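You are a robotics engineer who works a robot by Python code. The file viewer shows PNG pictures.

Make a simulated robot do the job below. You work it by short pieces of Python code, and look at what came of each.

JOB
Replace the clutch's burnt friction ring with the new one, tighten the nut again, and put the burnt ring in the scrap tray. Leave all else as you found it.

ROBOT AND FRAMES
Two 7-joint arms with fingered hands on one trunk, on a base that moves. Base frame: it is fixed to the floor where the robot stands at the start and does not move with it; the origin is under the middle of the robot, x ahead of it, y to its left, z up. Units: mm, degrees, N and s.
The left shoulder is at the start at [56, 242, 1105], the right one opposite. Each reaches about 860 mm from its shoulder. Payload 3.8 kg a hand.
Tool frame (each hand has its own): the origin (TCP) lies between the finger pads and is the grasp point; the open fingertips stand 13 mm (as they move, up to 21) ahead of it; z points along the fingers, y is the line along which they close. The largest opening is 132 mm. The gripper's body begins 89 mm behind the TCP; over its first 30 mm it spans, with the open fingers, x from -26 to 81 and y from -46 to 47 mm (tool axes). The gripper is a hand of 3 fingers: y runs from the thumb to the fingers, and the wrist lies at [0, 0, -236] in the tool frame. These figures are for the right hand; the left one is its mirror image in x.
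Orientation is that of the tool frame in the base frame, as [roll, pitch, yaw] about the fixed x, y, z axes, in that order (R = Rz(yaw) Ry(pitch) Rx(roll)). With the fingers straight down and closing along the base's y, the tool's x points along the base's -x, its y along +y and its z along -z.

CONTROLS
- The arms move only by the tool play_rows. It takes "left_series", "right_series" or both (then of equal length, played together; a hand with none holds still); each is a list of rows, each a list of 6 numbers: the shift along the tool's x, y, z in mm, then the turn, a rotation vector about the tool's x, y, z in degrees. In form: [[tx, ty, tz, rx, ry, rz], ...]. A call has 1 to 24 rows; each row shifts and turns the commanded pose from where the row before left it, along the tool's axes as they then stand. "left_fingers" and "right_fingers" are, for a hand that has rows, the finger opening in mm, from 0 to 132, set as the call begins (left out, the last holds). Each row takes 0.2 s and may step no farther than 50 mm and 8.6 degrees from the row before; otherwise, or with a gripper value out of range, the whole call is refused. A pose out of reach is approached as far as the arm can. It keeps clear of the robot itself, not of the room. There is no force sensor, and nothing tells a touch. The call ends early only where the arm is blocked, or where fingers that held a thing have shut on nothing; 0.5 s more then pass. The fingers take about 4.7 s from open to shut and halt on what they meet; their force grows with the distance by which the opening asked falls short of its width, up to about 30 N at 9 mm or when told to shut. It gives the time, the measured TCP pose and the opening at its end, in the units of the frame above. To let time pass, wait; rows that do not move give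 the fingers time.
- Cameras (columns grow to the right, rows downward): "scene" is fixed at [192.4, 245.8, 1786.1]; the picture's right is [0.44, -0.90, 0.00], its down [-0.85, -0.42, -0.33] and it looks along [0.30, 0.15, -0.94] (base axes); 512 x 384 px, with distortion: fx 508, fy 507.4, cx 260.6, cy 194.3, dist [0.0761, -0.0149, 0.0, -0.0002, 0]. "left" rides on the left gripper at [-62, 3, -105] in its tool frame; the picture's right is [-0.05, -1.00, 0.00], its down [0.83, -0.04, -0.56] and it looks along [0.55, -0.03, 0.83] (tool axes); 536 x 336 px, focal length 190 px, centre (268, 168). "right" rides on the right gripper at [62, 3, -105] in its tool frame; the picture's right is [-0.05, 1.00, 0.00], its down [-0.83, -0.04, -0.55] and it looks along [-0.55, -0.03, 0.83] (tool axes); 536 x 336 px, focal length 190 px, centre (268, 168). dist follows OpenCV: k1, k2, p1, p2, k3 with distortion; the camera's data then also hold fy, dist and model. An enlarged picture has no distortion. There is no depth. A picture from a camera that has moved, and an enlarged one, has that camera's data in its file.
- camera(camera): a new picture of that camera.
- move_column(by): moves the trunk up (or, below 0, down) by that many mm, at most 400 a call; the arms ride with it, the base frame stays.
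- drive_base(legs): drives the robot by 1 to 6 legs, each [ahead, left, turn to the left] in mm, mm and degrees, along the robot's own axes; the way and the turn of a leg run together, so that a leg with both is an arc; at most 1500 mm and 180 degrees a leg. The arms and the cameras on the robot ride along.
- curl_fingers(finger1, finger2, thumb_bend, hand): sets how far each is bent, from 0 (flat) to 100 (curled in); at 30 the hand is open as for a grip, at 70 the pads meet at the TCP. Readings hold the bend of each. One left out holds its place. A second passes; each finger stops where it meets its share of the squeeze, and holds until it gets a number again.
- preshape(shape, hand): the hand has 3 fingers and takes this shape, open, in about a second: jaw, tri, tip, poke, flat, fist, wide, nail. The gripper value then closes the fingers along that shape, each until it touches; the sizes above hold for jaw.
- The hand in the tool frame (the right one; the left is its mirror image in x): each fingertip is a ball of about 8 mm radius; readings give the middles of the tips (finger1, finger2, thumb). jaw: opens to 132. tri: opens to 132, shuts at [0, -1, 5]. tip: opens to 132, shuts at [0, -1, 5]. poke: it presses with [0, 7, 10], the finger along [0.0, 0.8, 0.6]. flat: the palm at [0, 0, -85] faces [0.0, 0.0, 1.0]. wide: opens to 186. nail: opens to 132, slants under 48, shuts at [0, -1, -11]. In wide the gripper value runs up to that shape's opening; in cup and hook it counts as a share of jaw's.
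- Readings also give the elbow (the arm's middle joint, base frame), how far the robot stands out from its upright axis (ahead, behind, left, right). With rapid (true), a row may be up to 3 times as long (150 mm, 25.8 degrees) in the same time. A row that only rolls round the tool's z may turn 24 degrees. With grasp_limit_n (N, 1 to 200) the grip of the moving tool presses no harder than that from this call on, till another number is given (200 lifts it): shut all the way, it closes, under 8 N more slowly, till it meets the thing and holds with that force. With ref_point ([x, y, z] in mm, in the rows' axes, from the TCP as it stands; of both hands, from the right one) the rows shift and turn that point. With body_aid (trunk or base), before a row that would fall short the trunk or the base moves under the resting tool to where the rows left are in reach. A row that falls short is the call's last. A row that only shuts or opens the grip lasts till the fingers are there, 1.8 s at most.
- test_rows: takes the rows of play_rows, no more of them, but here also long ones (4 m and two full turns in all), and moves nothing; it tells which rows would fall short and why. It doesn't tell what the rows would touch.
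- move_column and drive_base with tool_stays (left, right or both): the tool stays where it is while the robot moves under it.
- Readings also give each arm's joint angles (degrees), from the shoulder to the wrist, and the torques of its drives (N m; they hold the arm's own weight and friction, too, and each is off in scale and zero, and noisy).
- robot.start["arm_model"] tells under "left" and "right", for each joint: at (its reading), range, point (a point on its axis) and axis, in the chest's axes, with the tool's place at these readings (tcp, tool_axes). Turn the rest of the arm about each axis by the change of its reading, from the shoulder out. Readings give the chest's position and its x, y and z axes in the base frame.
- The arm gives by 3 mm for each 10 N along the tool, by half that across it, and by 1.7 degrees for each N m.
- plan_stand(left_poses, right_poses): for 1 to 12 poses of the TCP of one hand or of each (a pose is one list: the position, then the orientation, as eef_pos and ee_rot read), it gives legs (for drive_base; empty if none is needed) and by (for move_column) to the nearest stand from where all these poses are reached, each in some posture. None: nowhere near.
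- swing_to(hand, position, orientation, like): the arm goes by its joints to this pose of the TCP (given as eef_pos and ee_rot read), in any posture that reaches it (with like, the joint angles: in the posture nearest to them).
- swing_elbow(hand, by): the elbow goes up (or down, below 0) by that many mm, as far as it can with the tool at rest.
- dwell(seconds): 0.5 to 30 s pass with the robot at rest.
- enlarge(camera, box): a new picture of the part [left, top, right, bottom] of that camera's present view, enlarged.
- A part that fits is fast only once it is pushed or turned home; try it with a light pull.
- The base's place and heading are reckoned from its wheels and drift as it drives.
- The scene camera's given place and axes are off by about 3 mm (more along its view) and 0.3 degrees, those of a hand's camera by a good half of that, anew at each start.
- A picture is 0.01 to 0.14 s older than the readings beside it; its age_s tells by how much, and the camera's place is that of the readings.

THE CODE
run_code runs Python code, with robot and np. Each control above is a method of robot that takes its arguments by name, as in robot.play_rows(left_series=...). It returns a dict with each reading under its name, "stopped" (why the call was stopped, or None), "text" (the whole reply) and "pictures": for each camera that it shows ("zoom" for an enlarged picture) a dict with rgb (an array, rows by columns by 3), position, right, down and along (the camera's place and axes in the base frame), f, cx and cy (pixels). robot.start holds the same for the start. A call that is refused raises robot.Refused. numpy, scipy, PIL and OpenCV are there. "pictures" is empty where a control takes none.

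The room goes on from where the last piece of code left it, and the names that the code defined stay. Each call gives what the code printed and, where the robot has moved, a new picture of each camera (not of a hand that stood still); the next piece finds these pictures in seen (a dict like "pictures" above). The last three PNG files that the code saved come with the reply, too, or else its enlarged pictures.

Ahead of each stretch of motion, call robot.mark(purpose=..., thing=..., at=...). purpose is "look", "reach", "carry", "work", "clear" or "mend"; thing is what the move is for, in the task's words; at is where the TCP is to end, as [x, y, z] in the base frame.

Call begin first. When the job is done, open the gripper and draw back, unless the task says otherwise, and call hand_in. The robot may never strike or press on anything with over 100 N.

Request:
begin()

```text
The code runs in /workdir/runs/start0.
t: 0.0
left_eef_pos: [276.9, 341.6, 1110.4]
left_ee_rot: [-180.0, 0.0, 180.0]
left_width: 131.8
left_shape: jaw
left_bend: [30.0, 30.0, 30.0]
left_fingertips: [[-11.7, 74.5, 4.8], [11.6, 73.9, 5.7], [-0.5, -74.6, 4.2]]
left_joint angles: [25.3, 105.2, 42.4, 124.5, -49.8, 115.2, -33.7]
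left_joint torques: [4.43, 10.16, 4.75, -2.79, 0.04, -0.04, 0.0]
left_elbow: [112.7, 547.8, 1199.9]
right_eef_pos: [371.6, 8.1, 1048.8]
right_ee_rot: [-180.0, 0.0, 180.0]
right_width: 132.1
right_shape: jaw
right_bend: [30.0, 30.0, 30.0]
right_fingertips: [[12.1, 73.7, 4.6], [-11.8, 74.6, 4.3], [-0.3, -75.1, 4.3]]
right_joint angles: [120.0, 39.6, -58.2, 107.5, 108.0, -104.3, 8.5]
right_joint torques: [14.15, 2.92, 5.81, -1.41, -0.03, 0.16, 0.21]
right_elbow: [384.9, -279.2, 1201.9]
trunk travel left (down, up): [-412.0, 70.0]
robot x, y, heading: [1.8, -1.5, -0.1]
stands out: [455.0, 280.0, 616.0, 340.0]
chest position: [29.1, -0.3, 1114.7]
chest axes: [[0.9262, 0.0, -0.3771], [0.0, 1.0, 0.0], [0.3771, 0.0, 0.9262]]
at 0 s; pictures: scene, right, left
```

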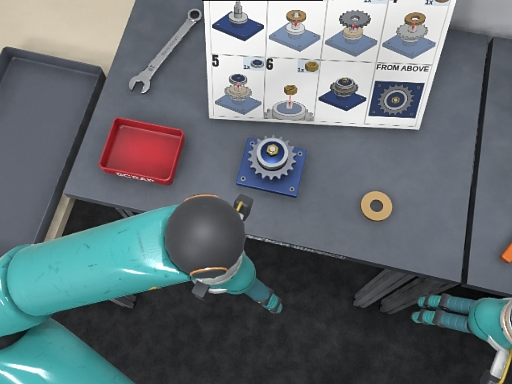

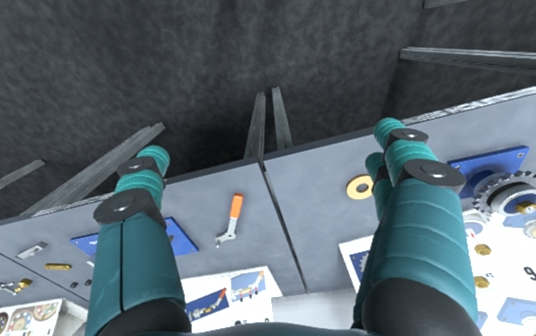

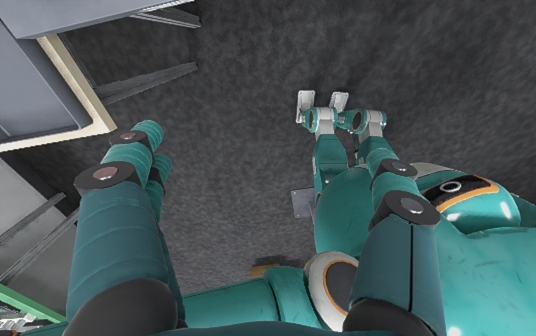

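```python
from PIL import Image
def save(p,name,scale=1):
    im=Image.fromarray(p['rgb'].astype(np.uint8))
    if scale!=1: im=im.resize((int(im.width*scale),int(im.height*scale)),Image.LANCZOS)
    im.save(name)
r=robot.enlarge(camera='scene',box=[200,0,460,135]); z1=r['pictures']['zoom']; save(z1,'a.png'); print(r['text']); print({k:v for k,v in z1.items() if k!='rgb'}, z1['rgb'].shape)
r=robot.enlarge(camera='scene',box=[230,125,315,205]); z2=r['pictures']['zoom']; save(z2,'b.png')
r=robot.enlarge(camera='scene',box=[90,0,230,190]); z3=r['pictures']['zoom']; save(z3,'c.png')
print(robot.start.keys()); print(robot.start['arm_model'])
```

```text
1.99 times; it has an f, cx and cy of its own
{'position': array([ 192.4,  245.8, 1786.1]), 'right': array([ 0.4436, -0.8962,  0.    ]), 'down': array([-0.8458, -0.4186, -0.3307]), 'along': array([ 0.2964,  0.1467, -0.9437]), 'f': 1010.0, 'cx': 120.1, 'cy': 382.2, 'age_s': 0.106} (384, 512, 3)
dict_keys(['stopped', 'text', 't', 'left_eef_pos', 'left_ee_rot', 'left_width', 'left_shape', 'left_bend', 'left_fingertips', 'left_joint angles', 'left_joint torques', 'left_elbow', 'right_eef_pos', 'right_ee_rot', 'right_width', 'right_shape', 'right_bend', 'right_fingertips', 'right_joint angles', 'right_joint torques', 'right_elbow', 'trunk travel left (down, up)', 'robot x, y, heading', 'stands out', 'chest position', 'chest axes', 'pictures', 'arm_model'])
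{'left': {'at': [25.28, 105.23, 42.39, 124.5, -49.81, 115.16, -33.7], 'range': [[-66.0, 170.0], [-23.0, 147.0], [-147.0, 147.0], [2.0, 144.0], [-164.0, 164.0], [-115.0, 115.0], [-172.0, 172.0]], 'point': [[20.0, 173.9, 0.0], [28.7, 242.3, 1.9], [30.1, 335.6, 27.6], [44.7, 545.7, 113.9], [80.4, 493.3, 190.8], [142.2, 340.9, 308.8], [162.9, 340.9, 257.9]], 'axis': [[0.0, -0.9553, -0.2955], [0.9042, -0.1262, 0.408], [-0.0146, -0.9639, -0.2658], [0.9248, 0.088, -0.37], [-0.305, 0.753, -0.5831], [0.7705, 0.555, 0.3137], [-0.377, -0.0001, 0.9262]], 'slides': [False, False, False, False, False, False, False], 'tcp': [231.3, 340.9, 89.9], 'tool_axes': [[-0.9262, -0.0001, -0.377], [-0.0001, 1.0, 0.0], [0.377, 0.0001, -0.9262]]}, 'right': {'at': [119.99, 39.57, -58.18, 107.48, 108.0, -104.29, 8.49], 'range': [[-66.0, 170.0], [-23.0, 147.0], [-147.0, 147.0], [2.0, 144.0], [-164.0, 164.0], [-115.0, 115.0], [-172.0, 172.0]], 'point': [[20.0, -173.9, 0.0], [37.7, -233.9, 29.2], [115.1, -255.9, 82.8], [296.4, -279.5, 218.5], [297.7, -186.4, 254.0], [252.3, 7.6, 289.5], [273.0, 7.6, 238.6]], 'axis': [[0.0, -0.9553, 0.2955], [0.4998, -0.256, -0.8275], [0.8009, -0.2273, 0.554], [-0.5986, -0.2779, 0.7513], [-0.2246, 0.9585, 0.1756], [0.9163, 0.1464, 0.3728], [0.3768, 0.0005, -0.9263]], 'slides': [False, False, False, False, False, False, False], 'tcp': [341.3, 7.7, 70.6], 'tool_axes': [[-0.9263, 0.0013, -0.3768], [0.001, 1.0, 0.001], [0.3768, 0.0005, -0.9263]]}}
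at 0 s; pictures: a.png, b.png, c.png
```

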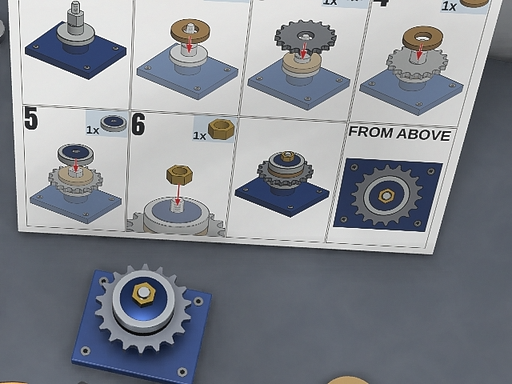

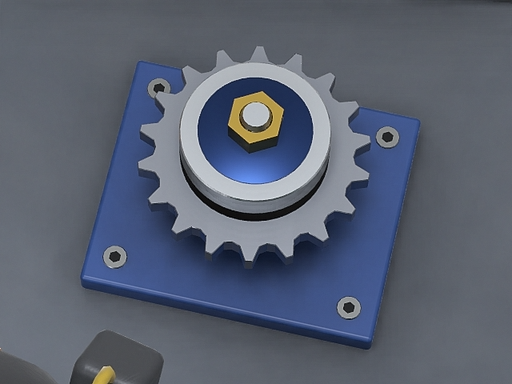

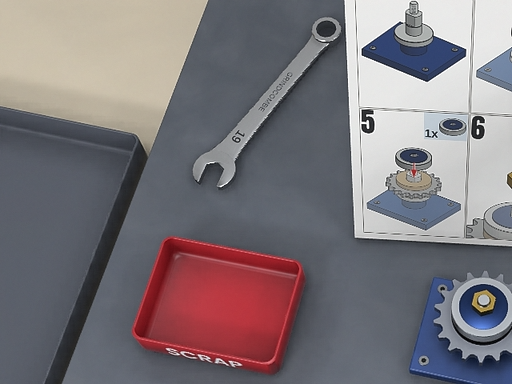

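```python
def Z(cam,box,name=None,scale=1):
    r=robot.enlarge(camera=cam,box=box); p=r['pictures']['zoom']
    if name: save(p,name,scale)
    return p
a=Z('scene',[205,0,325,65],'a.png',2)
b=Z('scene',[320,0,450,65],'b.png',2)
c=Z('scene',[205,50,325,125],'c.png',2)
```

```text
at 0 s; pictures: a.png, b.png, c.png
```

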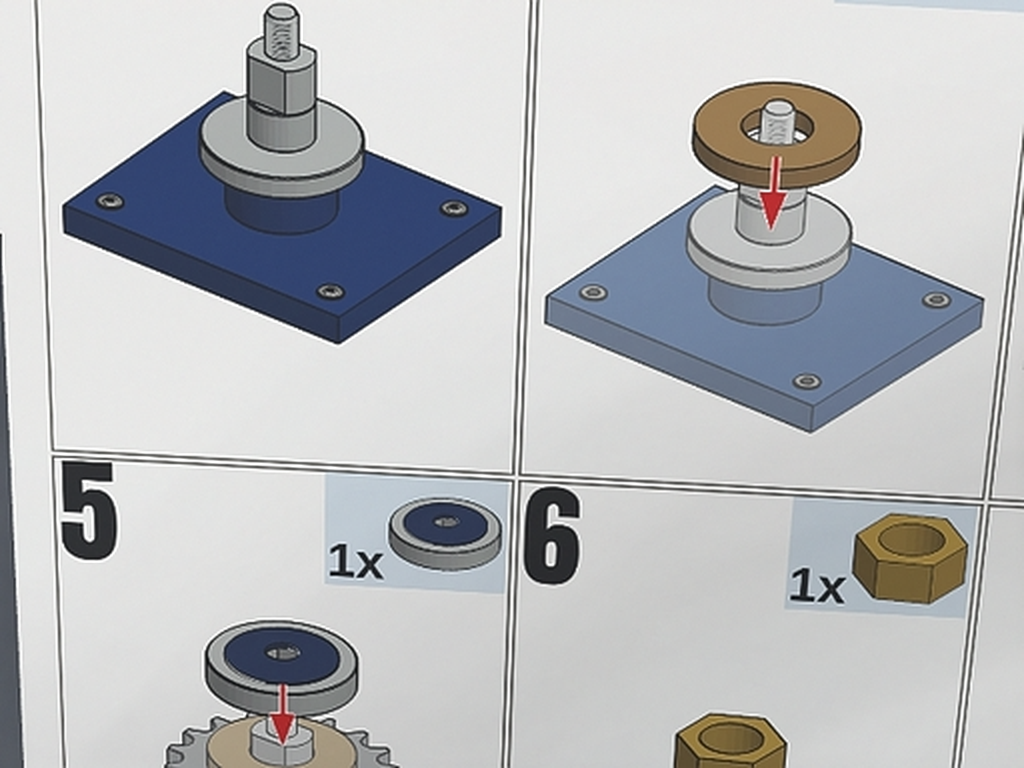

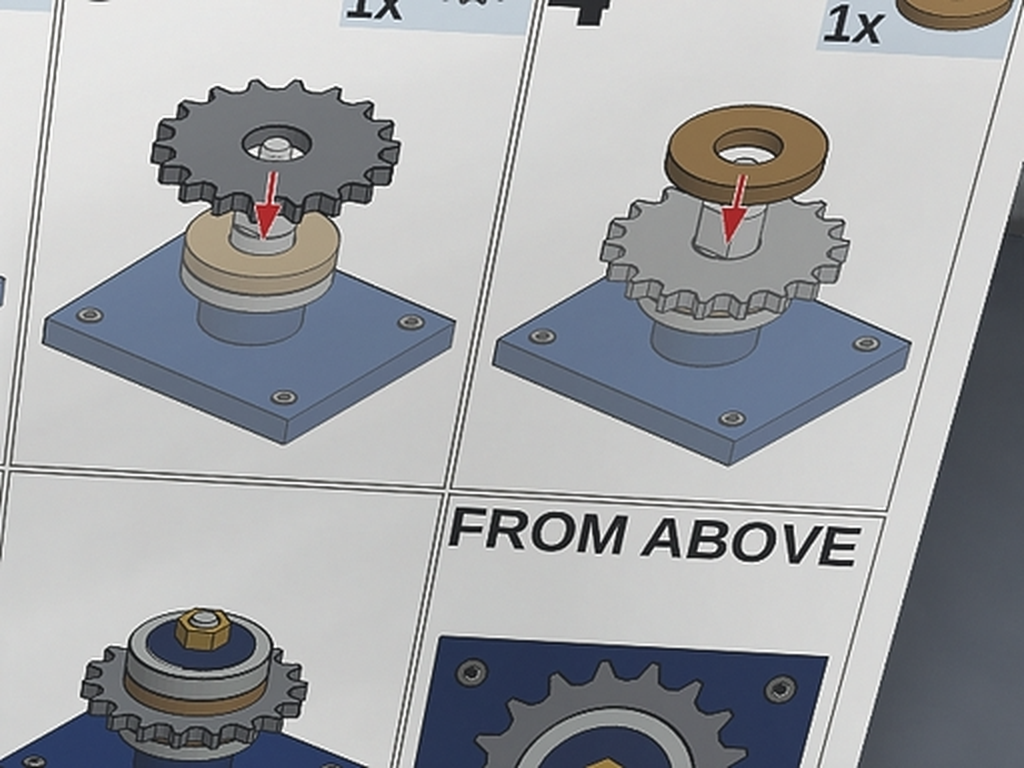

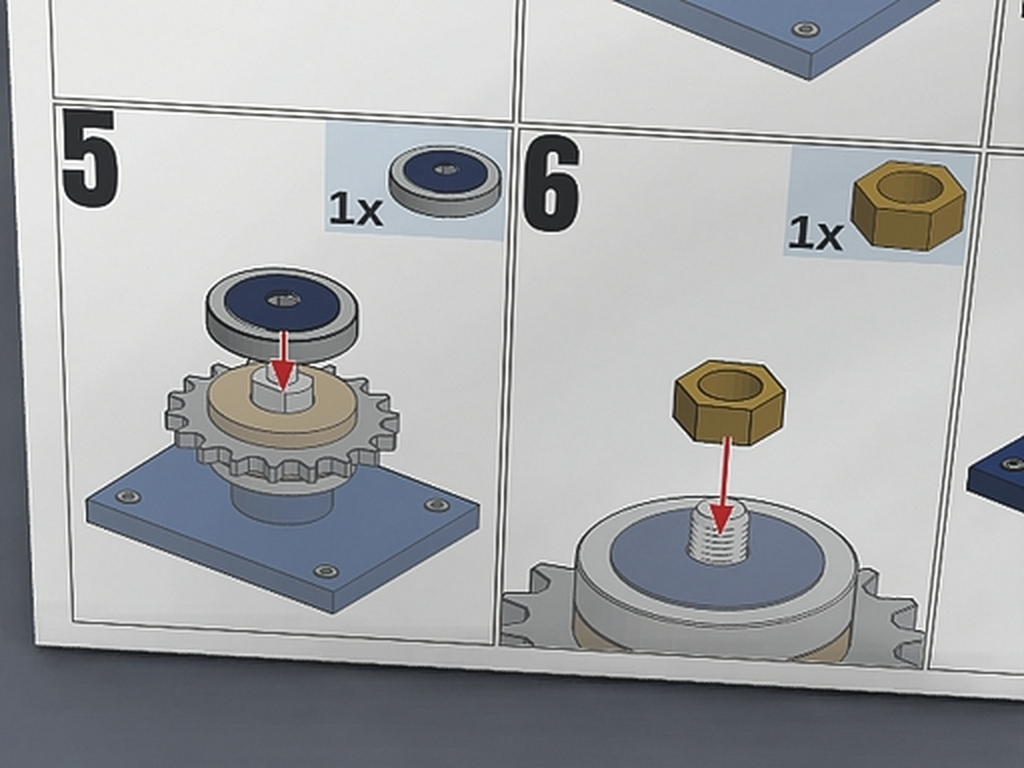

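```python
a=Z('right',[440,130,536,230],'a.png',2)
b=Z('right',[330,200,536,336],'b.png',2)
c=Z('scene',[315,55,435,130],'c.png',2)
```

```text
at 0 s; pictures: a.png, b.png, c.png
```

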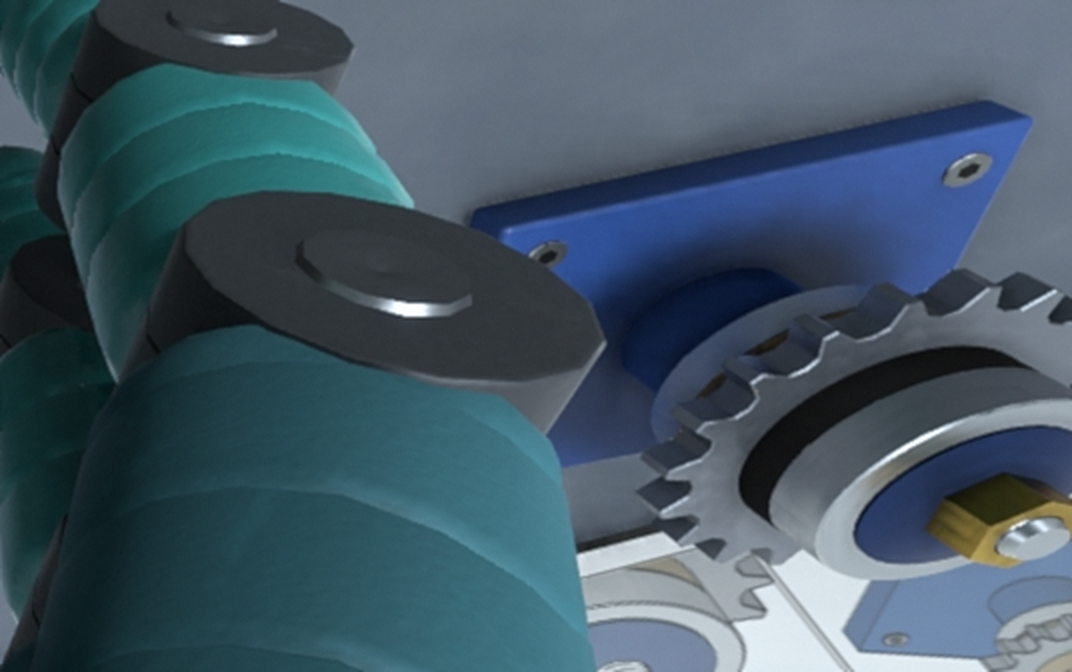

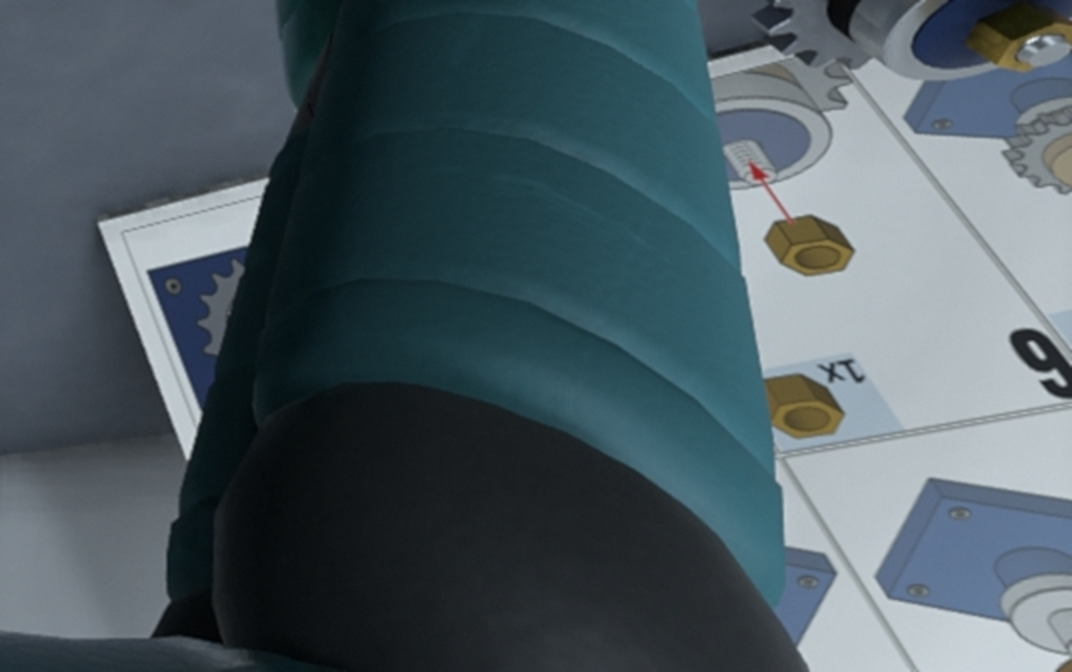

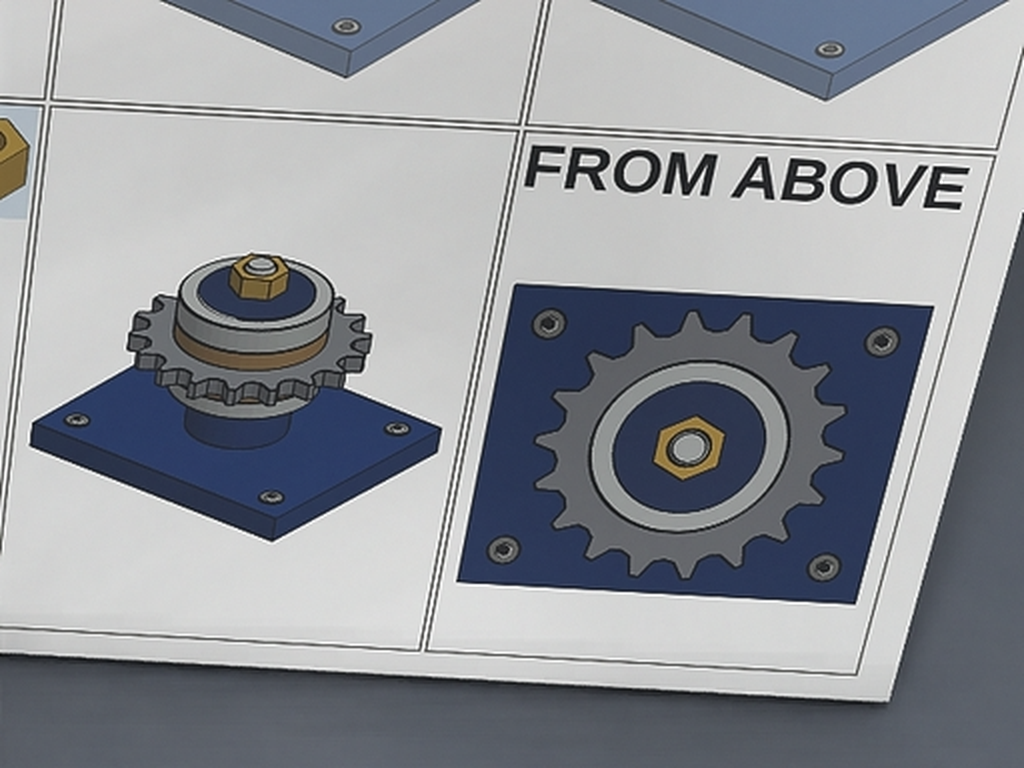

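```python
import cv2
from scipy.spatial.transform import Rotation as Rot
from scipy.optimize import least_squares
def ray(p,u,v):
    d=np.array(p['along'])+np.array(p['right'])*(u-p['cx'])/p['f']+np.array(p['down'])*(v-p['cy'])/p['f']
    return np.array(p['position'],float),d/np.linalg.norm(d)
def onz(p,u,v,z):
    o,d=ray(p,u,v); return o+d*(z-o[2])/d[2]
def proj(p,X):
    X=np.asarray(X,float)-np.array(p['position'])
    w=X@np.array(p['along'])
    return np.stack([p['cx']+p['f']*(X@np.array(p['right']))/w,p['cy']+p['f']*(X@np.array(p['down']))/w],-1)
def tri(*rays):
    A=np.zeros((3,3));b=np.zeros(3)
    for o,d in rays:
        M=np.eye(3)-np.outer(d,d);A+=M;b+=M@o
    X=np.linalg.solve(A,b)
    return X,[np.linalg.norm(np.cross(X-o,d)) for o,d in rays]
np.set_printoptions(precision=2,suppress=True)
rc0=a
sr=Z('scene',[340,178,412,232],'a.png',2)
rr=Z('right',[325,160,405,212],'b.png',2)
sc0=Z('scene',[230,130,315,200],'c.png',2)
for p in (sr,rr,sc0,rc0): print({k:v for k,v in p.items() if k!='rgb'},p['rgb'].shape)
```

```text
{'position': array([ 192.4,  245.8, 1786.1]), 'right': array([ 0.44, -0.9 ,  0.  ]), 'down': array([-0.85, -0.42, -0.33]), 'along': array([ 0.3 ,  0.15, -0.94]), 'f': 3617.7, 'cx': -561.8, 'cy': 115.7, 'age_s': 0.106} (384, 512, 3)
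{'position': array([ 312.1,   11.7, 1155.2]), 'right': array([0.05, 1.  , 0.  ]), 'down': array([ 0.83, -0.04,  0.55]), 'along': array([ 0.55, -0.03, -0.83]), 'f': 1226.4, 'cx': -358.8, 'cy': 51.7, 'age_s': 0.107} (336, 536, 3)
{'position': array([ 192.4,  245.8, 1786.1]), 'right': array([ 0.44, -0.9 ,  0.  ]), 'down': array([-0.85, -0.42, -0.33]), 'along': array([ 0.3 ,  0.15, -0.94]), 'f': 2788.9, 'cx': 190.8, 'cy': 352.7, 'age_s': 0.106} (384, 512, 3)
{'position': array([ 312.1,   11.7, 1155.2]), 'right': array([0.05, 1.  , 0.  ]), 'down': array([ 0.83, -0.04,  0.55]), 'along': array([ 0.55, -0.03, -0.83]), 'f': 637.7, 'cx': -364.5, 'cy': 127.7, 'age_s': 0.107} (336, 536, 3)
at 0 s; pictures: a.png, b.png, c.png
```

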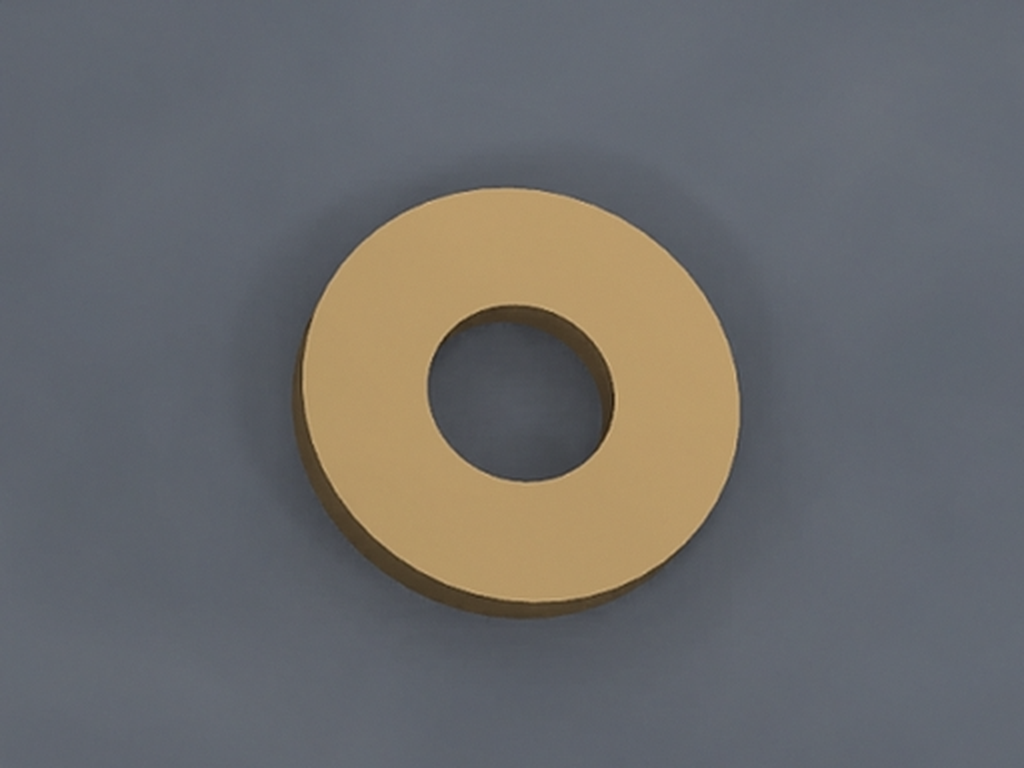

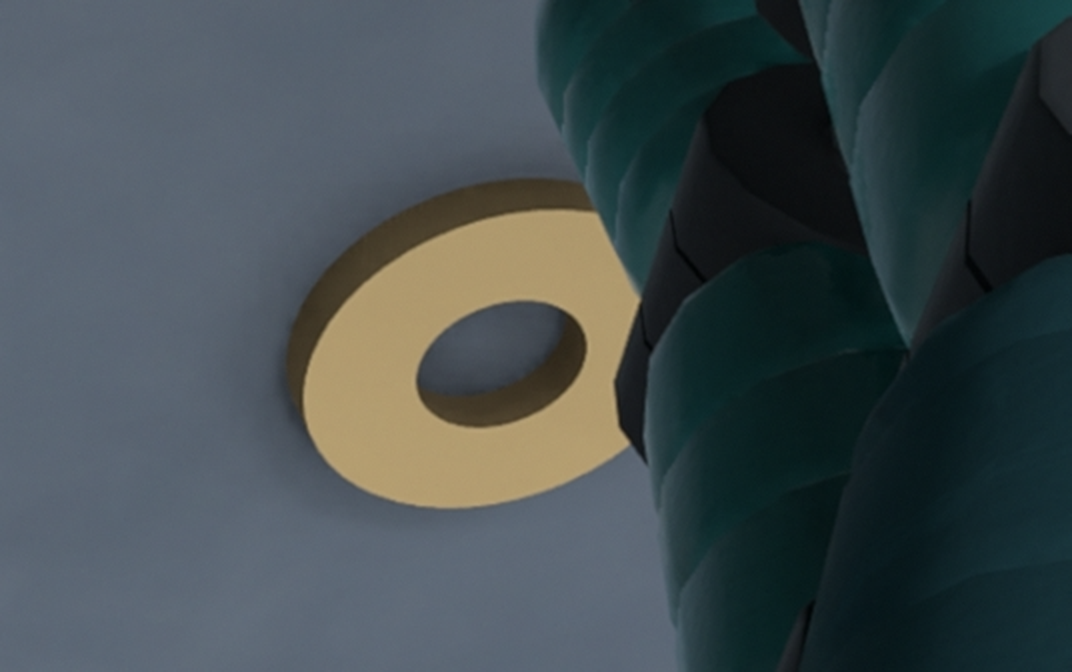

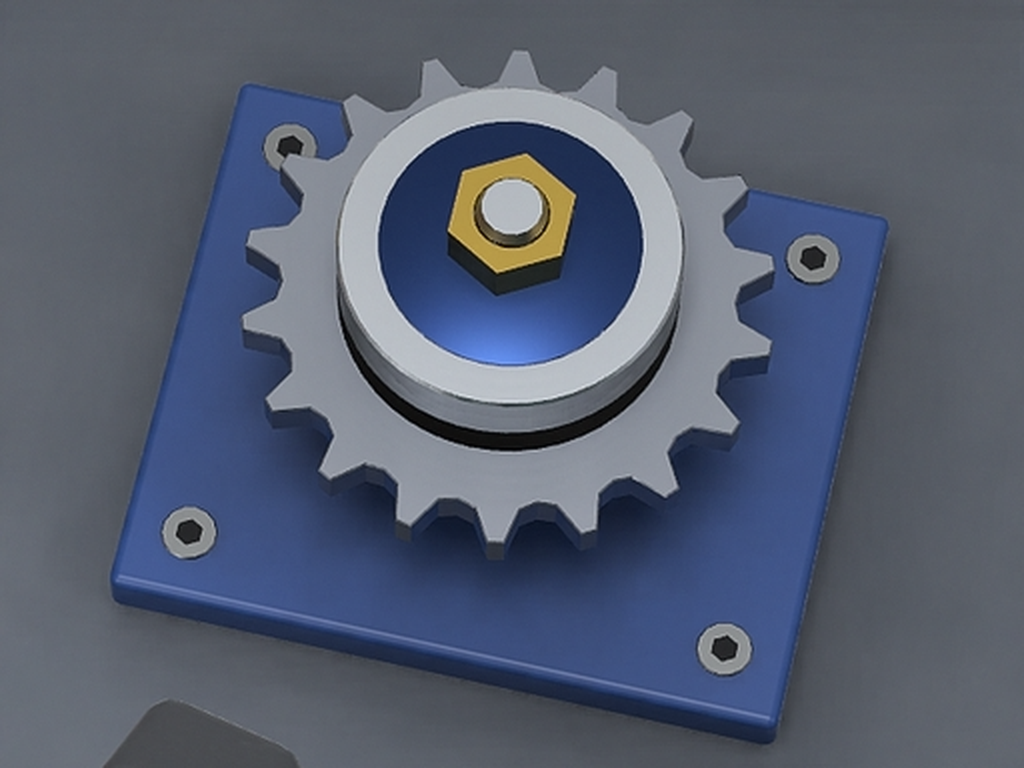

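```python
def R2(p,u,v,s=2): return ray(p,(u+0.5)/s-0.5,(v+0.5)/s-0.5)
def O2(p,u,v,z,s=2): return onz(p,(u+0.5)/s-0.5,(v+0.5)/s-0.5,z)
print('ring',tri(R2(sr,521.5,393.5),R2(rr,501,364)))
print('stud top',tri(R2(sc0,512,206),R2(rc0,1036,542)))
print('screw LL',tri(R2(sc0,189,532),R2(rc0,968,170)))
print('screw LR',tri(R2(sc0,724,649),R2(rc0,546,256)))
print('corner LL bottom',tri(R2(sc0,114,603),R2(rc0,988,100)))
print('corner LR bottom',tri(R2(sc0,772,744),R2(rc0,474,210)))
```

```text
ring (array([556.72, 181.74, 871.19]), [np.float64(0.4096747054344995), np.float64(0.4096747054346347)])
stud top (array([542.04, 394.15, 953.67]), [np.float64(1.2628765562271667), np.float64(1.2628765562272335)])
screw LL (array([493.73, 431.83, 874.89]), [np.float64(1.1940599068229212), np.float64(1.194059906822804)])
screw LR (array([515.34, 338.61, 874.69]), [np.float64(0.9346002087872226), np.float64(0.9346002087872539)])
corner LL bottom (array([479.91, 439.92, 863.52]), [np.float64(1.4545815090207588), np.float64(1.454581509020683)])
corner LR bottom (array([507.01, 324.69, 863.72]), [np.float64(0.9932516330039718), np.float64(0.993251633004099)])
at 0 s; pictures: none, as the robot has not moved
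```

```python
print('ring outer',[O2(sr,u,v,871) for u,v in [(303,385),(741,405),(505,187),(535,602)]])
print('ring inner',[O2(sr,u,v,871) for u,v in [(428,388),(615,398),(515,305),(527,482)]])
nut=[(527,153),(577,196),(562,257),(497,274),(447,231),(462,170)]
P=np.array([O2(sc0,u,v,950) for u,v in nut]);c=P.mean(0);print(P,c,np.linalg.norm(P-c,axis=1),np.degrees(np.arctan2((P-c)[:,1],(P-c)[:,0])))
for z in (935,938,940): 
    P=np.array([O2(sc0,u,v,z) for u,v in [(339,243),(683,243),(511,88),(511,403)]]);print(z,P.mean(0),np.linalg.norm(P[0]-P[1]),np.linalg.norm(P[2]-P[3]))
w1=Z('scene',[120,55,180,100],'a.png',2)
w2=Z('scene',[165,0,225,45],'b.png',2)
w3=Z('scene',[105,0,235,100],'c.png',2)
```

```text
ring outer [array([544.63, 208.45, 871.  ]), array([567.87, 155.21, 871.  ]), array([582.55, 194.91, 871.  ]), array([530.38, 169.51, 871.  ])]
ring inner [array([551.62, 193.39, 871.  ]), array([561.35, 170.58, 871.  ]), array([567.59, 187.41, 871.  ]), array([545.29, 176.67, 871.  ])]
[[551.99 397.17 950.  ]
 [548.65 386.44 950.  ]
 [537.73 383.91 950.  ]
 [530.29 392.1  950.  ]
 [533.56 402.8  950.  ]
 [544.49 405.41 950.  ]] [541.12 394.64 950.  ] [11.16 11.14 11.25 11.12 11.12 11.28] [  13.11  -47.41 -107.53 -166.83  132.82   72.63]
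935 [542.37 395.06 935.  ] 57.28618601279237 57.23912937387015
938 [541.14 394.54 938.  ] 57.084260788919295 57.03737001759993
940 [540.32 394.19 940.  ] 56.94964397300389 56.902863780086456
at 0 s; pictures: a.png, b.png, c.png
```

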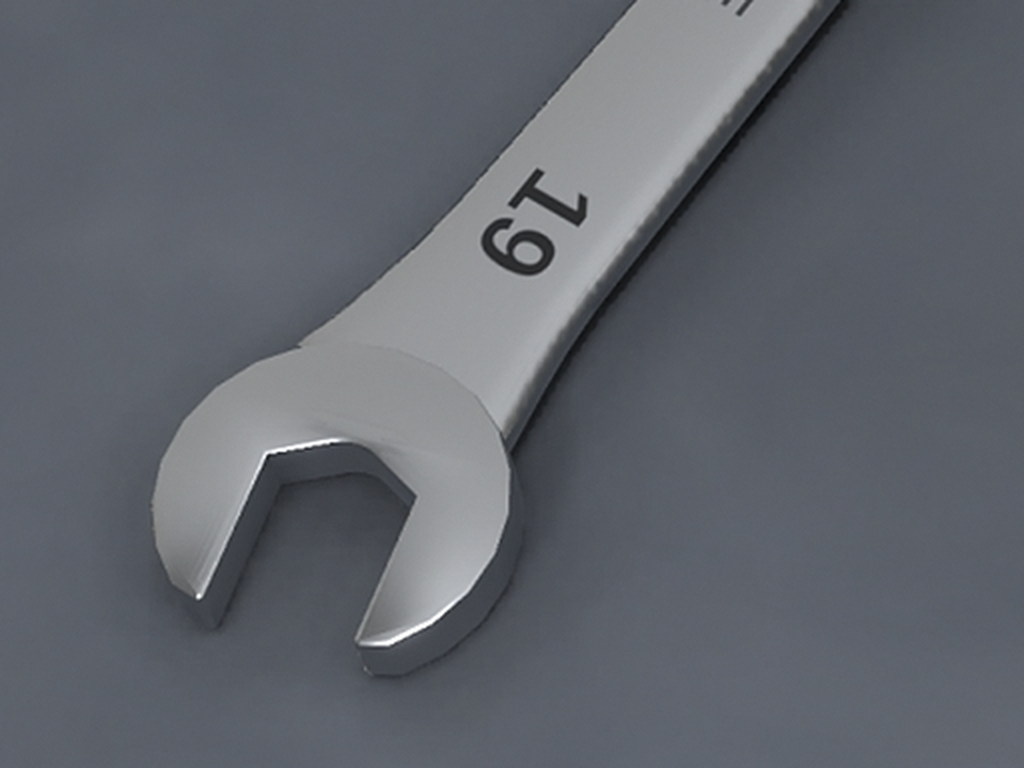

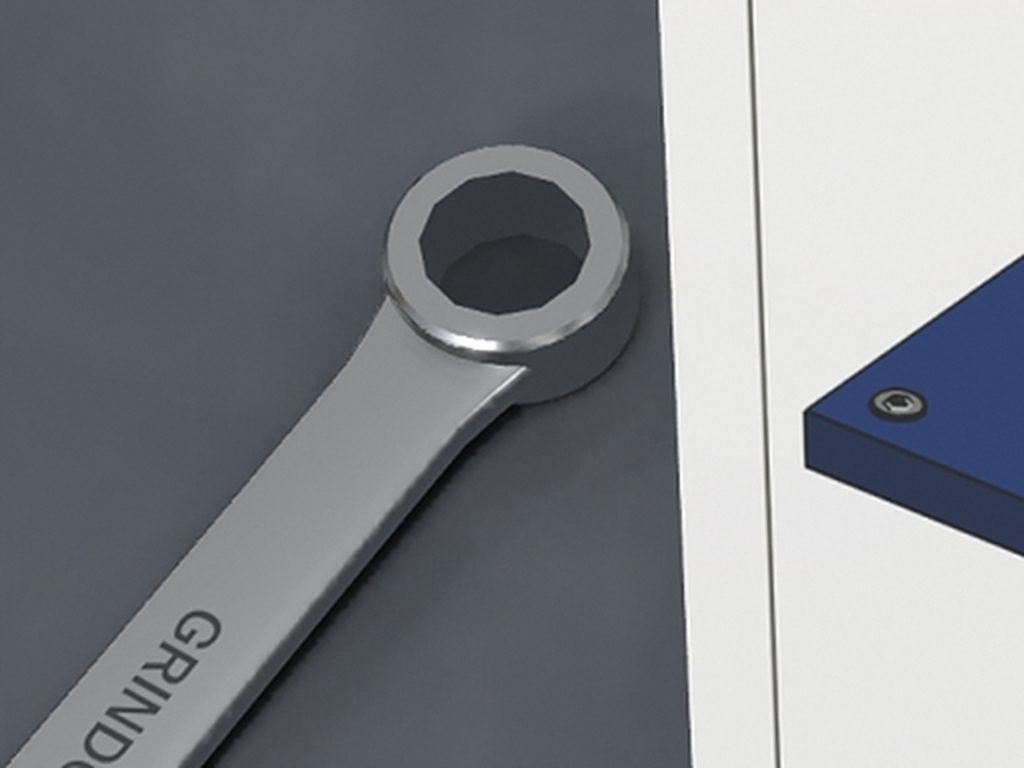

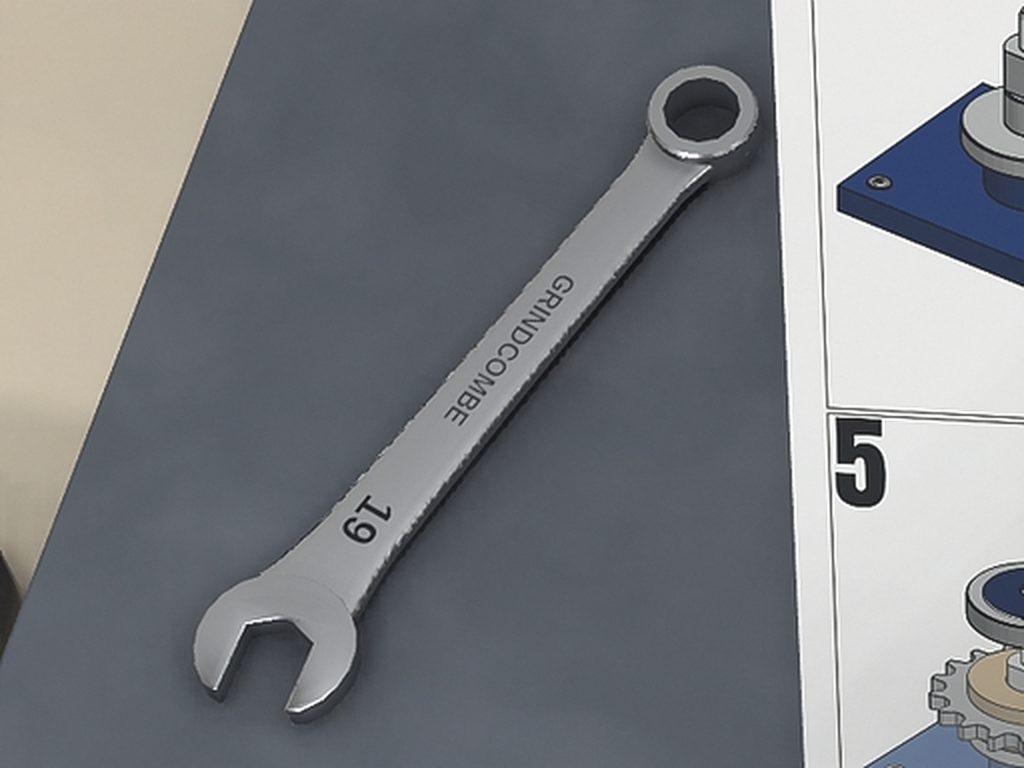

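```python
zt=871
pts={'tipL':(199,598),'inL':(267,455),'back':(350,441),'inR':(416,497),'tipR':(357,641)}
W={k:O2(w1,*v,zt) for k,v in pts.items()};print(W)
dl=W['tipL']-W['inL'];dr=W['tipR']-W['inR']
print('jaw dirs',np.degrees(np.arctan2(dl[1],dl[0])),np.degrees(np.arctan2(dr[1],dr[0])),np.linalg.norm(dl),np.linalg.norm(dr),np.linalg.norm(W['inL']-W['inR']),np.linalg.norm(W['tipL']-W['tipR']))
# thickness
for z in (861,863,865): print(z,O2(w1,213,630,z),O2(w1,281,485,z),O2(w1,370,675,z))
print('ring top',[O2(w2,505,243,z) for z in (873,875,877)],'ring bottom',O2(w2,524,306,863))
print('ring top dia',O2(w2,419,240,877),O2(w2,591,245,877),O2(w2,384,250,877),O2(w2,629,245,877))
for z in (870,):
    E=[O2(w3,u,v,z) for u,v in [(345,497),(600,200),(400,537),(660,215)]];print(E)
sc=robot.start['pictures']['scene'];print({k:v for k,v in sc.items() if k!='rgb'})
K=np.array([[508,0,260.6],[0,507.4,194.3],[0,0,1]]);D=np.array([0.0761,-0.0149,0,-0.0002,0])
def sray(u,v):
    x,y=cv2.undistortPoints(np.array([[[u,v]]],float),K,D)[0,0]
    d=sc['along']+sc['right']*x+sc['down']*y
    return np.array(sc['position']),d/np.linalg.norm(d)
def son(u,v,z):
    o,d=sray(u,v);return o+d*(z-o[2])/d[2]
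print('tray',[son(u,v,888) for u,v in [(116,118),(184,131),(171,181),(99,166)]])
print('sheet',son(209,118,863),son(419,130,863))
print('table',son(65,194,863),son(135,0,863),son(464,283,863),son(492,38,863))
```

```text
{'tipL': array([565.37, 723.89, 871.  ]), 'inL': array([585.92, 726.74, 871.  ]), 'back': array([592.04, 718.76, 871.  ]), 'inR': array([588.89, 707.66, 871.  ]), 'tipR': array([568.71, 703.9 , 871.  ])}
jaw dirs -172.10618498233833 -169.43785737632754 20.751486416667902 20.523288001658546 19.30411144326513 20.26487071522369
861 [566.4 725.3 861. ] [587.37 728.3  861.  ] [569.49 705.1  861.  ]
863 [565.59 724.27 863.  ] [586.52 727.26 863.  ] [568.67 704.11 863.  ]
865 [564.78 723.23 865.  ] [585.66 726.21 865.  ] [567.86 703.11 865.  ]
ring top [array([783.68, 696.81, 873.  ]), array([782.39, 695.82, 875.  ]), array([781.09, 694.83, 877.  ])] ring bottom [782.73 694.92 863.  ]
ring top dia [776.7  704.74 877.  ] [785.62 685.   877.  ] [773.42 707.95 877.  ] [787.74 680.72 877.  ]
[array([632.29, 723.78, 870.  ]), array([746.57, 709.07, 870.  ]), array([628.05, 704.18, 870.  ]), array([749.6 , 691.72, 870.  ])]
{'position': array([ 192.4,  245.8, 1786.1]), 'right': array([ 0.44, -0.9 ,  0.  ]), 'down': array([-0.85, -0.42, -0.33]), 'along': array([ 0.3 ,  0.15, -0.94]), 'f': 508.0, 'cx': 260.6, 'cy': 194.3, 'fy': 507.4, 'dist': array([ 0.08, -0.01,  0.  , -0.  ,  0.  ]), 'model': 'radial', 'age_s': 0.106}
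tray [array([490.97, 710.03, 888.  ]), array([525.66, 577.65, 888.  ]), array([423.37, 548.66, 888.  ]), array([389.6 , 685.18, 888.  ])]
sheet [583.   555.83 863.  ] [744.87 166.11 863.  ]
table [317.57 723.52 863.  ] [764.46 835.29 863.  ] [492.9  -12.11 863.  ] [1012.43  106.9   863.  ]
at 0 s; pictures: none, as the robot has not moved
```

```python
A=son(209,118,863);B=son(419,130,863);e=(B-A)/np.linalg.norm(B-A);nrm=np.array([-e[1],e[0],0])
for (u,v),C in (((204.5,0),A),((455,0),B)):
    o,d=sray(u,v);X=o+d*((C-o)@e)/(d@e);print(X,(X-C)@nrm,X[2]-863)
print(nrm)
def Rdown(yaw): # yaw = heading of tool x in base, fingers down
    c,s=np.cos(np.radians(yaw)),np.sin(np.radians(yaw))
    return np.array([[c,s,0],[s,-c,0],[0,0,-1.]])
def rpy(R): return Rot.from_matrix(R).as_euler('xyz',degrees=True)
def Rm(e): return Rot.from_euler('xyz',e,degrees=True).as_matrix()
def pose(p,yaw): return [float(x) for x in list(p)+list(rpy(Rdown(yaw)))]
S=np.array([541.5,394.5])
def pol(a,r): return np.array([np.cos(np.radians(a)),np.sin(np.radians(a))])*r
L=[pose([700,705,867],174),pose([700,705,1000],174)]+[pose(list(S+pol(a,120))+[944],a+180) for a in (118,150,180)]
Rr=[pose(list(S)+[944],180),pose(list(S)+[1010],180),pose([557,182,867],180),pose([457,630,890],180),pose([457,630,990],180)]
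r=robot.plan_stand(left_poses=L,right_poses=Rr);print(r['text'])
print('legs',son(355,305,0),son(385,312,0),son(130,305,0))
lc=robot.start['pictures']['left'];print({k:v for k,v in lc.items() if k!='rgb'})
print([onz(lc,u,v,0) for u,v in [(196,66),(200,22),(310,92),(340,94)]])
save(lc,'a.png',2);save(sc,'b.png',2)
```

```text
[ 695.25  602.45 1061.71] 121.55239968725708 198.71298777411812
[ 869.07  217.7  1075.41] 134.4897071354994 212.41342025343238
[0.92 0.38 0.  ]
legs: [[150.0, 375.0, 0.0]]
by: -100.0
legs [535.26  52.95   0.  ] [559.43 -47.22   0.  ] [192.98 746.48   0.  ]
{'position': array([ 339. ,  344.2, 1214.6]), 'right': array([ 0.05, -1.  , -0.  ]), 'down': array([-0.83, -0.04,  0.55]), 'along': array([-0.55, -0.03, -0.83]), 'f': 189.8, 'cx': 268.0, 'cy': 168.0, 'age_s': 0.133}
[array([202.66, 745.73,   0.  ]), array([403.57, 694.09,   0.  ]), array([97.62, 76.77,  0.  ]), array([  95.64, -108.08,    0.  ])]
at 0 s; pictures: scene, a.png, b.png
```

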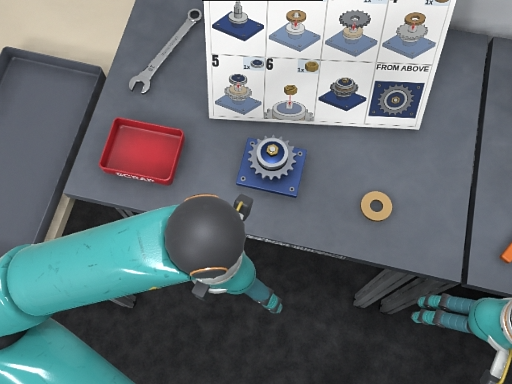

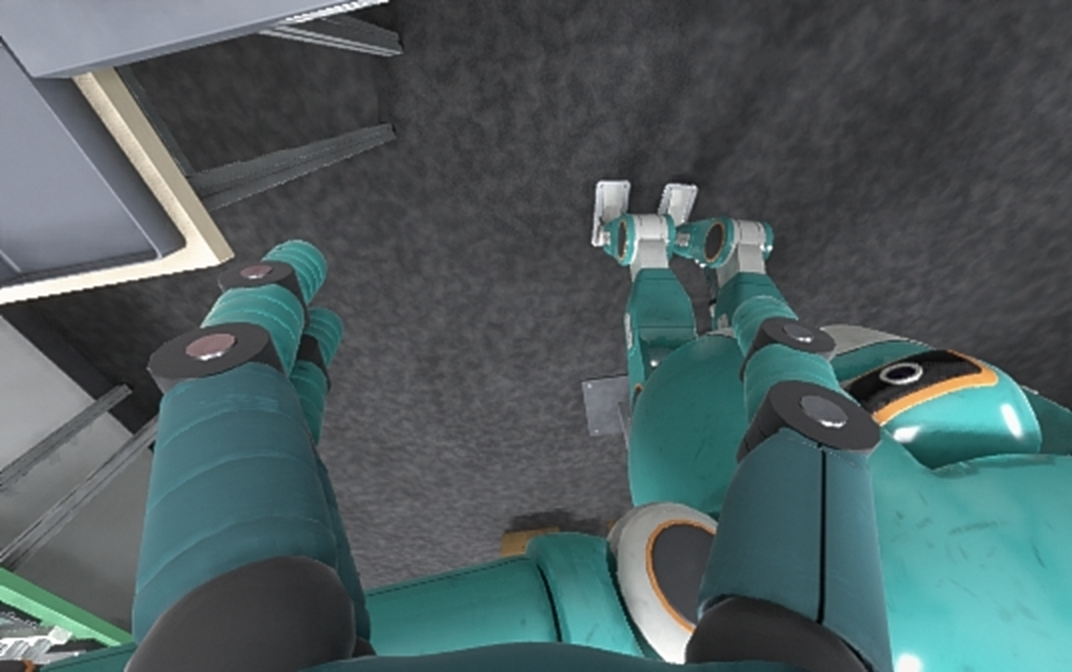

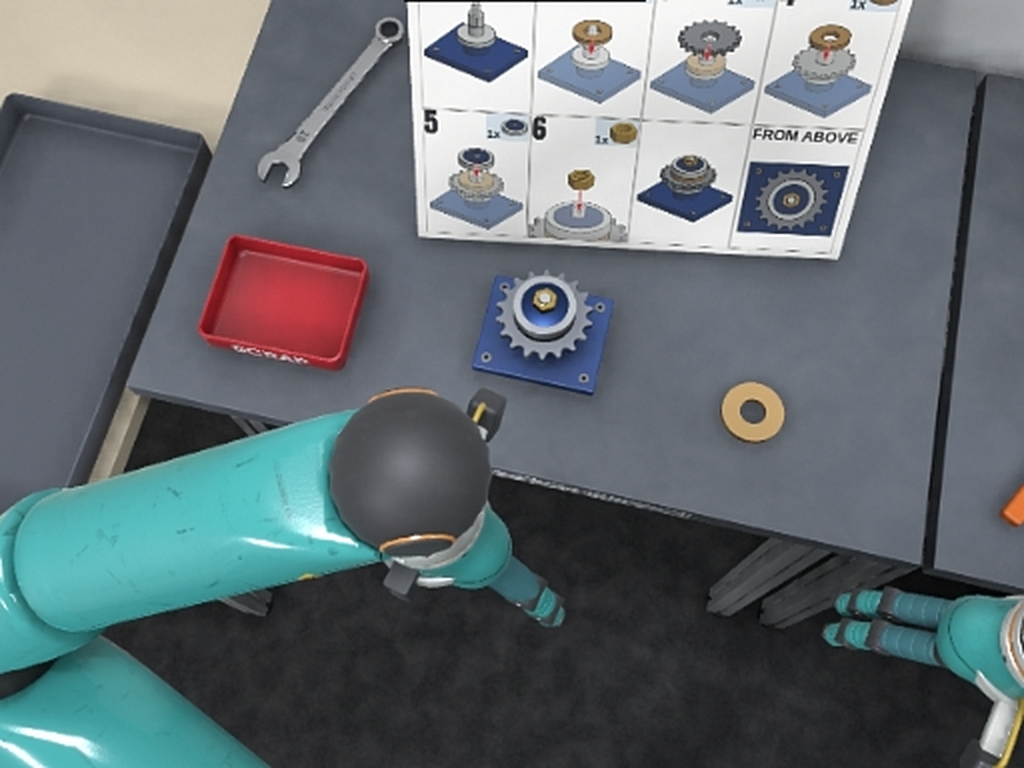

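```python
AM=robot.start['arm_model']
def fk(hand,q):
    m=AM[hand];T=np.eye(4);pts=[]
    for i in range(7):
        ax=np.array(m['axis'][i]);ax/=np.linalg.norm(ax);p=np.array(m['point'][i])
        pts.append(T[:3,:3]@p+T[:3,3])
        R=Rot.from_rotvec(ax*np.radians(q[i]-m['at'][i])).as_matrix()
        E=np.eye(4);E[:3,:3]=R;E[:3,3]=p-R@p;T=T@E
    R0=np.array(m['tool_axes']);R0=Rot.from_matrix(R0.T).as_matrix()
    return T[:3,:3]@np.array(m['tcp'])+T[:3,3],T[:3,:3]@R0,pts
st=robot.start
Rc=np.array(st['chest axes']).T;pc=np.array(st['chest position'])
for h in ('left','right'):
    p,R,_=fk(h,st[h+'_joint angles']);print(Rc@p+pc,rpy(Rc@R))
def ik(hand,p,R,Rc,pc,q0,w=0.02):
    lo,hi=np.array(AM[hand]['range']).T
    pt=Rc.T@(np.array(p)-pc);Rt=Rc.T@R
    q0=np.clip(q0,lo+1,hi-1)
    def f(q):
        a,b,_=fk(hand,q)
        return np.r_[a-pt,Rot.from_matrix(b@Rt.T).as_rotvec()*300,(q-q0)[:6]*w]
    s=least_squares(f,q0,bounds=(lo,hi));return s.x,np.linalg.norm(s.fun[:6]),Rc@fk(hand,s.x)[2][3]+pc
for bx,by,bh in [(120,350,13),(135,370,13)]:
    Rb=Rot.from_euler('z',bh,degrees=True).as_matrix();Rc2=Rb@Rc;pc2=Rb@(pc-[1.8,-1.5,0])+[bx,by,0]
    print(bx,by,bh)
    for h,PL in (('left',L),('right',Rr)):
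        q=np.array(st[h+'_joint angles'])
        for P in PL:
            q,e,el=ik(h,P[:3],Rm(P[3:]),Rc2,pc2,q);print(h,np.round(P[:3]),np.round(q),round(e,1),np.round(el))
```

```text
[ 277.13  340.68 1110.78] [-180.     -0.01  179.99]
[ 371.91    7.17 1051.37] [180.    0.  179.9]
120 350 13
left [700. 705. 867.] [-66. 147.  83.  83. -76.  64. -72.] 103.3 [ 301.  836. 1187.]
left [ 700.  705. 1000.] [-58. 147.  90.  78. -73.  79. -74.] 93.9 [ 300.  827. 1219.]
left [485. 500. 944.] [-54. 147.  90. 122. -73.  72.  93.] 61.2 [ 297.  822. 1234.]
left [438. 454. 944.] [-50. 147.  90. 130. -72.  68. 134.] 77.5 [ 294.  818. 1246.]
left [422. 394. 944.] [-47. 147.  90. 135. -70.  63. 169.] 118.1 [ 292.  815. 1255.]
right [542. 394. 944.] [106.  49. -65. 112.  96. -97.  10.] 0.0 [ 565.   99. 1143.]
right [ 542.  394. 1010.] [ 113.   49.  -61.  109.  103. -102.   10.] 0.0 [ 561.  104. 1179.]
right [557. 182. 867.] [ 89.  87. -68. 130.  91. -80. -13.] 0.0 [ 464.  -98. 1152.]
right [457. 630. 890.] [117.   6. -74.  73.  91. -90.  14.] 0.0 [ 502.  334. 1128.]
right [457. 630. 990.] [126.   7. -67.  70.  97. -97.  13.] 0.0 [ 495.  336. 1184.]
135 370 13
left [700. 705. 867.] [-66. 147.  83.  86. -77.  64. -68.] 97.5 [ 316.  856. 1188.]
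left [ 700.  705. 1000.] [-57. 147.  90.  81. -72.  80. -70.] 87.7 [ 315.  846. 1221.]
left [485. 500. 944.] [-52. 147.  90. 125. -73.  71.  97.] 69.3 [ 311.  841. 1238.]
left [438. 454. 944.] [-49. 147.  90. 133. -71.  67. 137.] 88.2 [ 308.  837. 1251.]
left [422. 394. 944.] [-46. 147.  90. 137. -69.  61. 171.] 130.2 [ 305.  834. 1261.]
right [542. 394. 944.] [105.  52. -64. 118.  97. -97.  13.] 0.0 [ 577.  100. 1142.]
right [ 542.  394. 1010.] [ 112.   52.  -59.  114.  104. -102.   12.] 0.0 [ 574.  105. 1178.]
right [557. 182. 867.] [ 87.  92. -69. 133.  91. -78. -14.] 0.0 [ 458.  -94. 1163.]
right [457. 630. 890.] [117.   9. -75.  81.  91. -89.  19.] 0.0 [ 528.  340. 1132.]
right [457. 630. 990.] [125.  11. -68.  78.  99. -97.  18.] 0.0 [ 521.  341. 1187.]
at 0 s; pictures: none, as the robot has not moved
```

```python
for bx,by,bh in [(120,350,13),(125,365,13),(130,380,8)]:
    Rb=Rot.from_euler('z',bh,degrees=True).as_matrix();Rc2=Rb@Rc;pc2=Rb@(pc-[1.8,-1.5,0])+[bx,by,0]
    print(bx,by,bh)
    h='left';q=np.array([110,40,-58,80,-100,100,-50.])
    for P in L+[pose([400,700,1000],230)]:
        q,e,el=ik(h,P[:3],Rm(P[3:]),Rc2,pc2,q);print(h,np.round(P[:3]),np.round(q),round(e,1),np.round(el))
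```

```text
120 350 13
left [700. 705. 867.] [  97.   45.  -60.   57. -100.   94.  -78.] 0.0 [ 409.  772. 1089.]
left [ 700.  705. 1000.] [109.  46. -58.  52. -97. 106. -79.] 0.0 [ 417.  759. 1158.]
left [485. 500. 944.] [ 99.  48. -56. 119. -86. 103. 108.] 0.0 [ 405.  780. 1109.]
left [438. 454. 944.] [102.  41. -57. 126. -85. 104. 154.] 0.0 [ 426.  744. 1108.]
left [422. 394. 944.] [ 157.   34. -112.  122.  -54.   49.  172.] 0.0 [ 365.  625. 1363.]
left [ 400.  700. 1000.] [ 162.   97. -127.  132.  -66.   81.    4.] 0.0 [ 167.  884. 1273.]
125 365 13
left [700. 705. 867.] [  96.   45.  -60.   61. -100.   94.  -74.] 0.0 [ 413.  788. 1087.]
left [ 700.  705. 1000.] [109.  46. -57.  56. -96. 106. -76.] 0.0 [ 421.  776. 1156.]
left [485. 500. 944.] [100.  45. -56. 119. -86. 104. 110.] 0.0 [ 418.  783. 1108.]
left [438. 454. 944.] [103.  38. -57. 125. -85. 104. 156.] 0.0 [ 438.  745. 1108.]
left [422. 394. 944.] [ 159.   31. -112.  121.  -52.   47.  172.] 0.0 [ 366.  621. 1368.]
left [ 400.  700. 1000.] [ 166.   94. -130.  134.  -65.   78.    6.] 0.0 [ 177.  893. 1285.]
130 380 8
left [700. 705. 867.] [ 92.  54. -59.  72. -98.  94. -68.] 0.0 [ 425.  821. 1087.]
left [ 700.  705. 1000.] [105.  55. -56.  68. -93. 107. -69.] 0.0 [ 433.  810. 1151.]
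left [485. 500. 944.] [ 99.  49. -55. 124. -85. 103. 117.] 0.0 [ 448.  789. 1110.]
left [438. 454. 944.] [102.  40. -57. 129. -84. 103. 162.] 0.0 [ 471.  743. 1109.]
left [422. 394. 944.] [ 165.   30. -118.  124.  -46.   42.  172.] 0.0 [ 371.  604. 1388.]
left [ 400.  700. 1000.] [ 168.  103. -130.  140.  -67.   84.   13.] 0.0 [ 198.  919. 1256.]
at 0 s; pictures: none, as the robot has not moved
```

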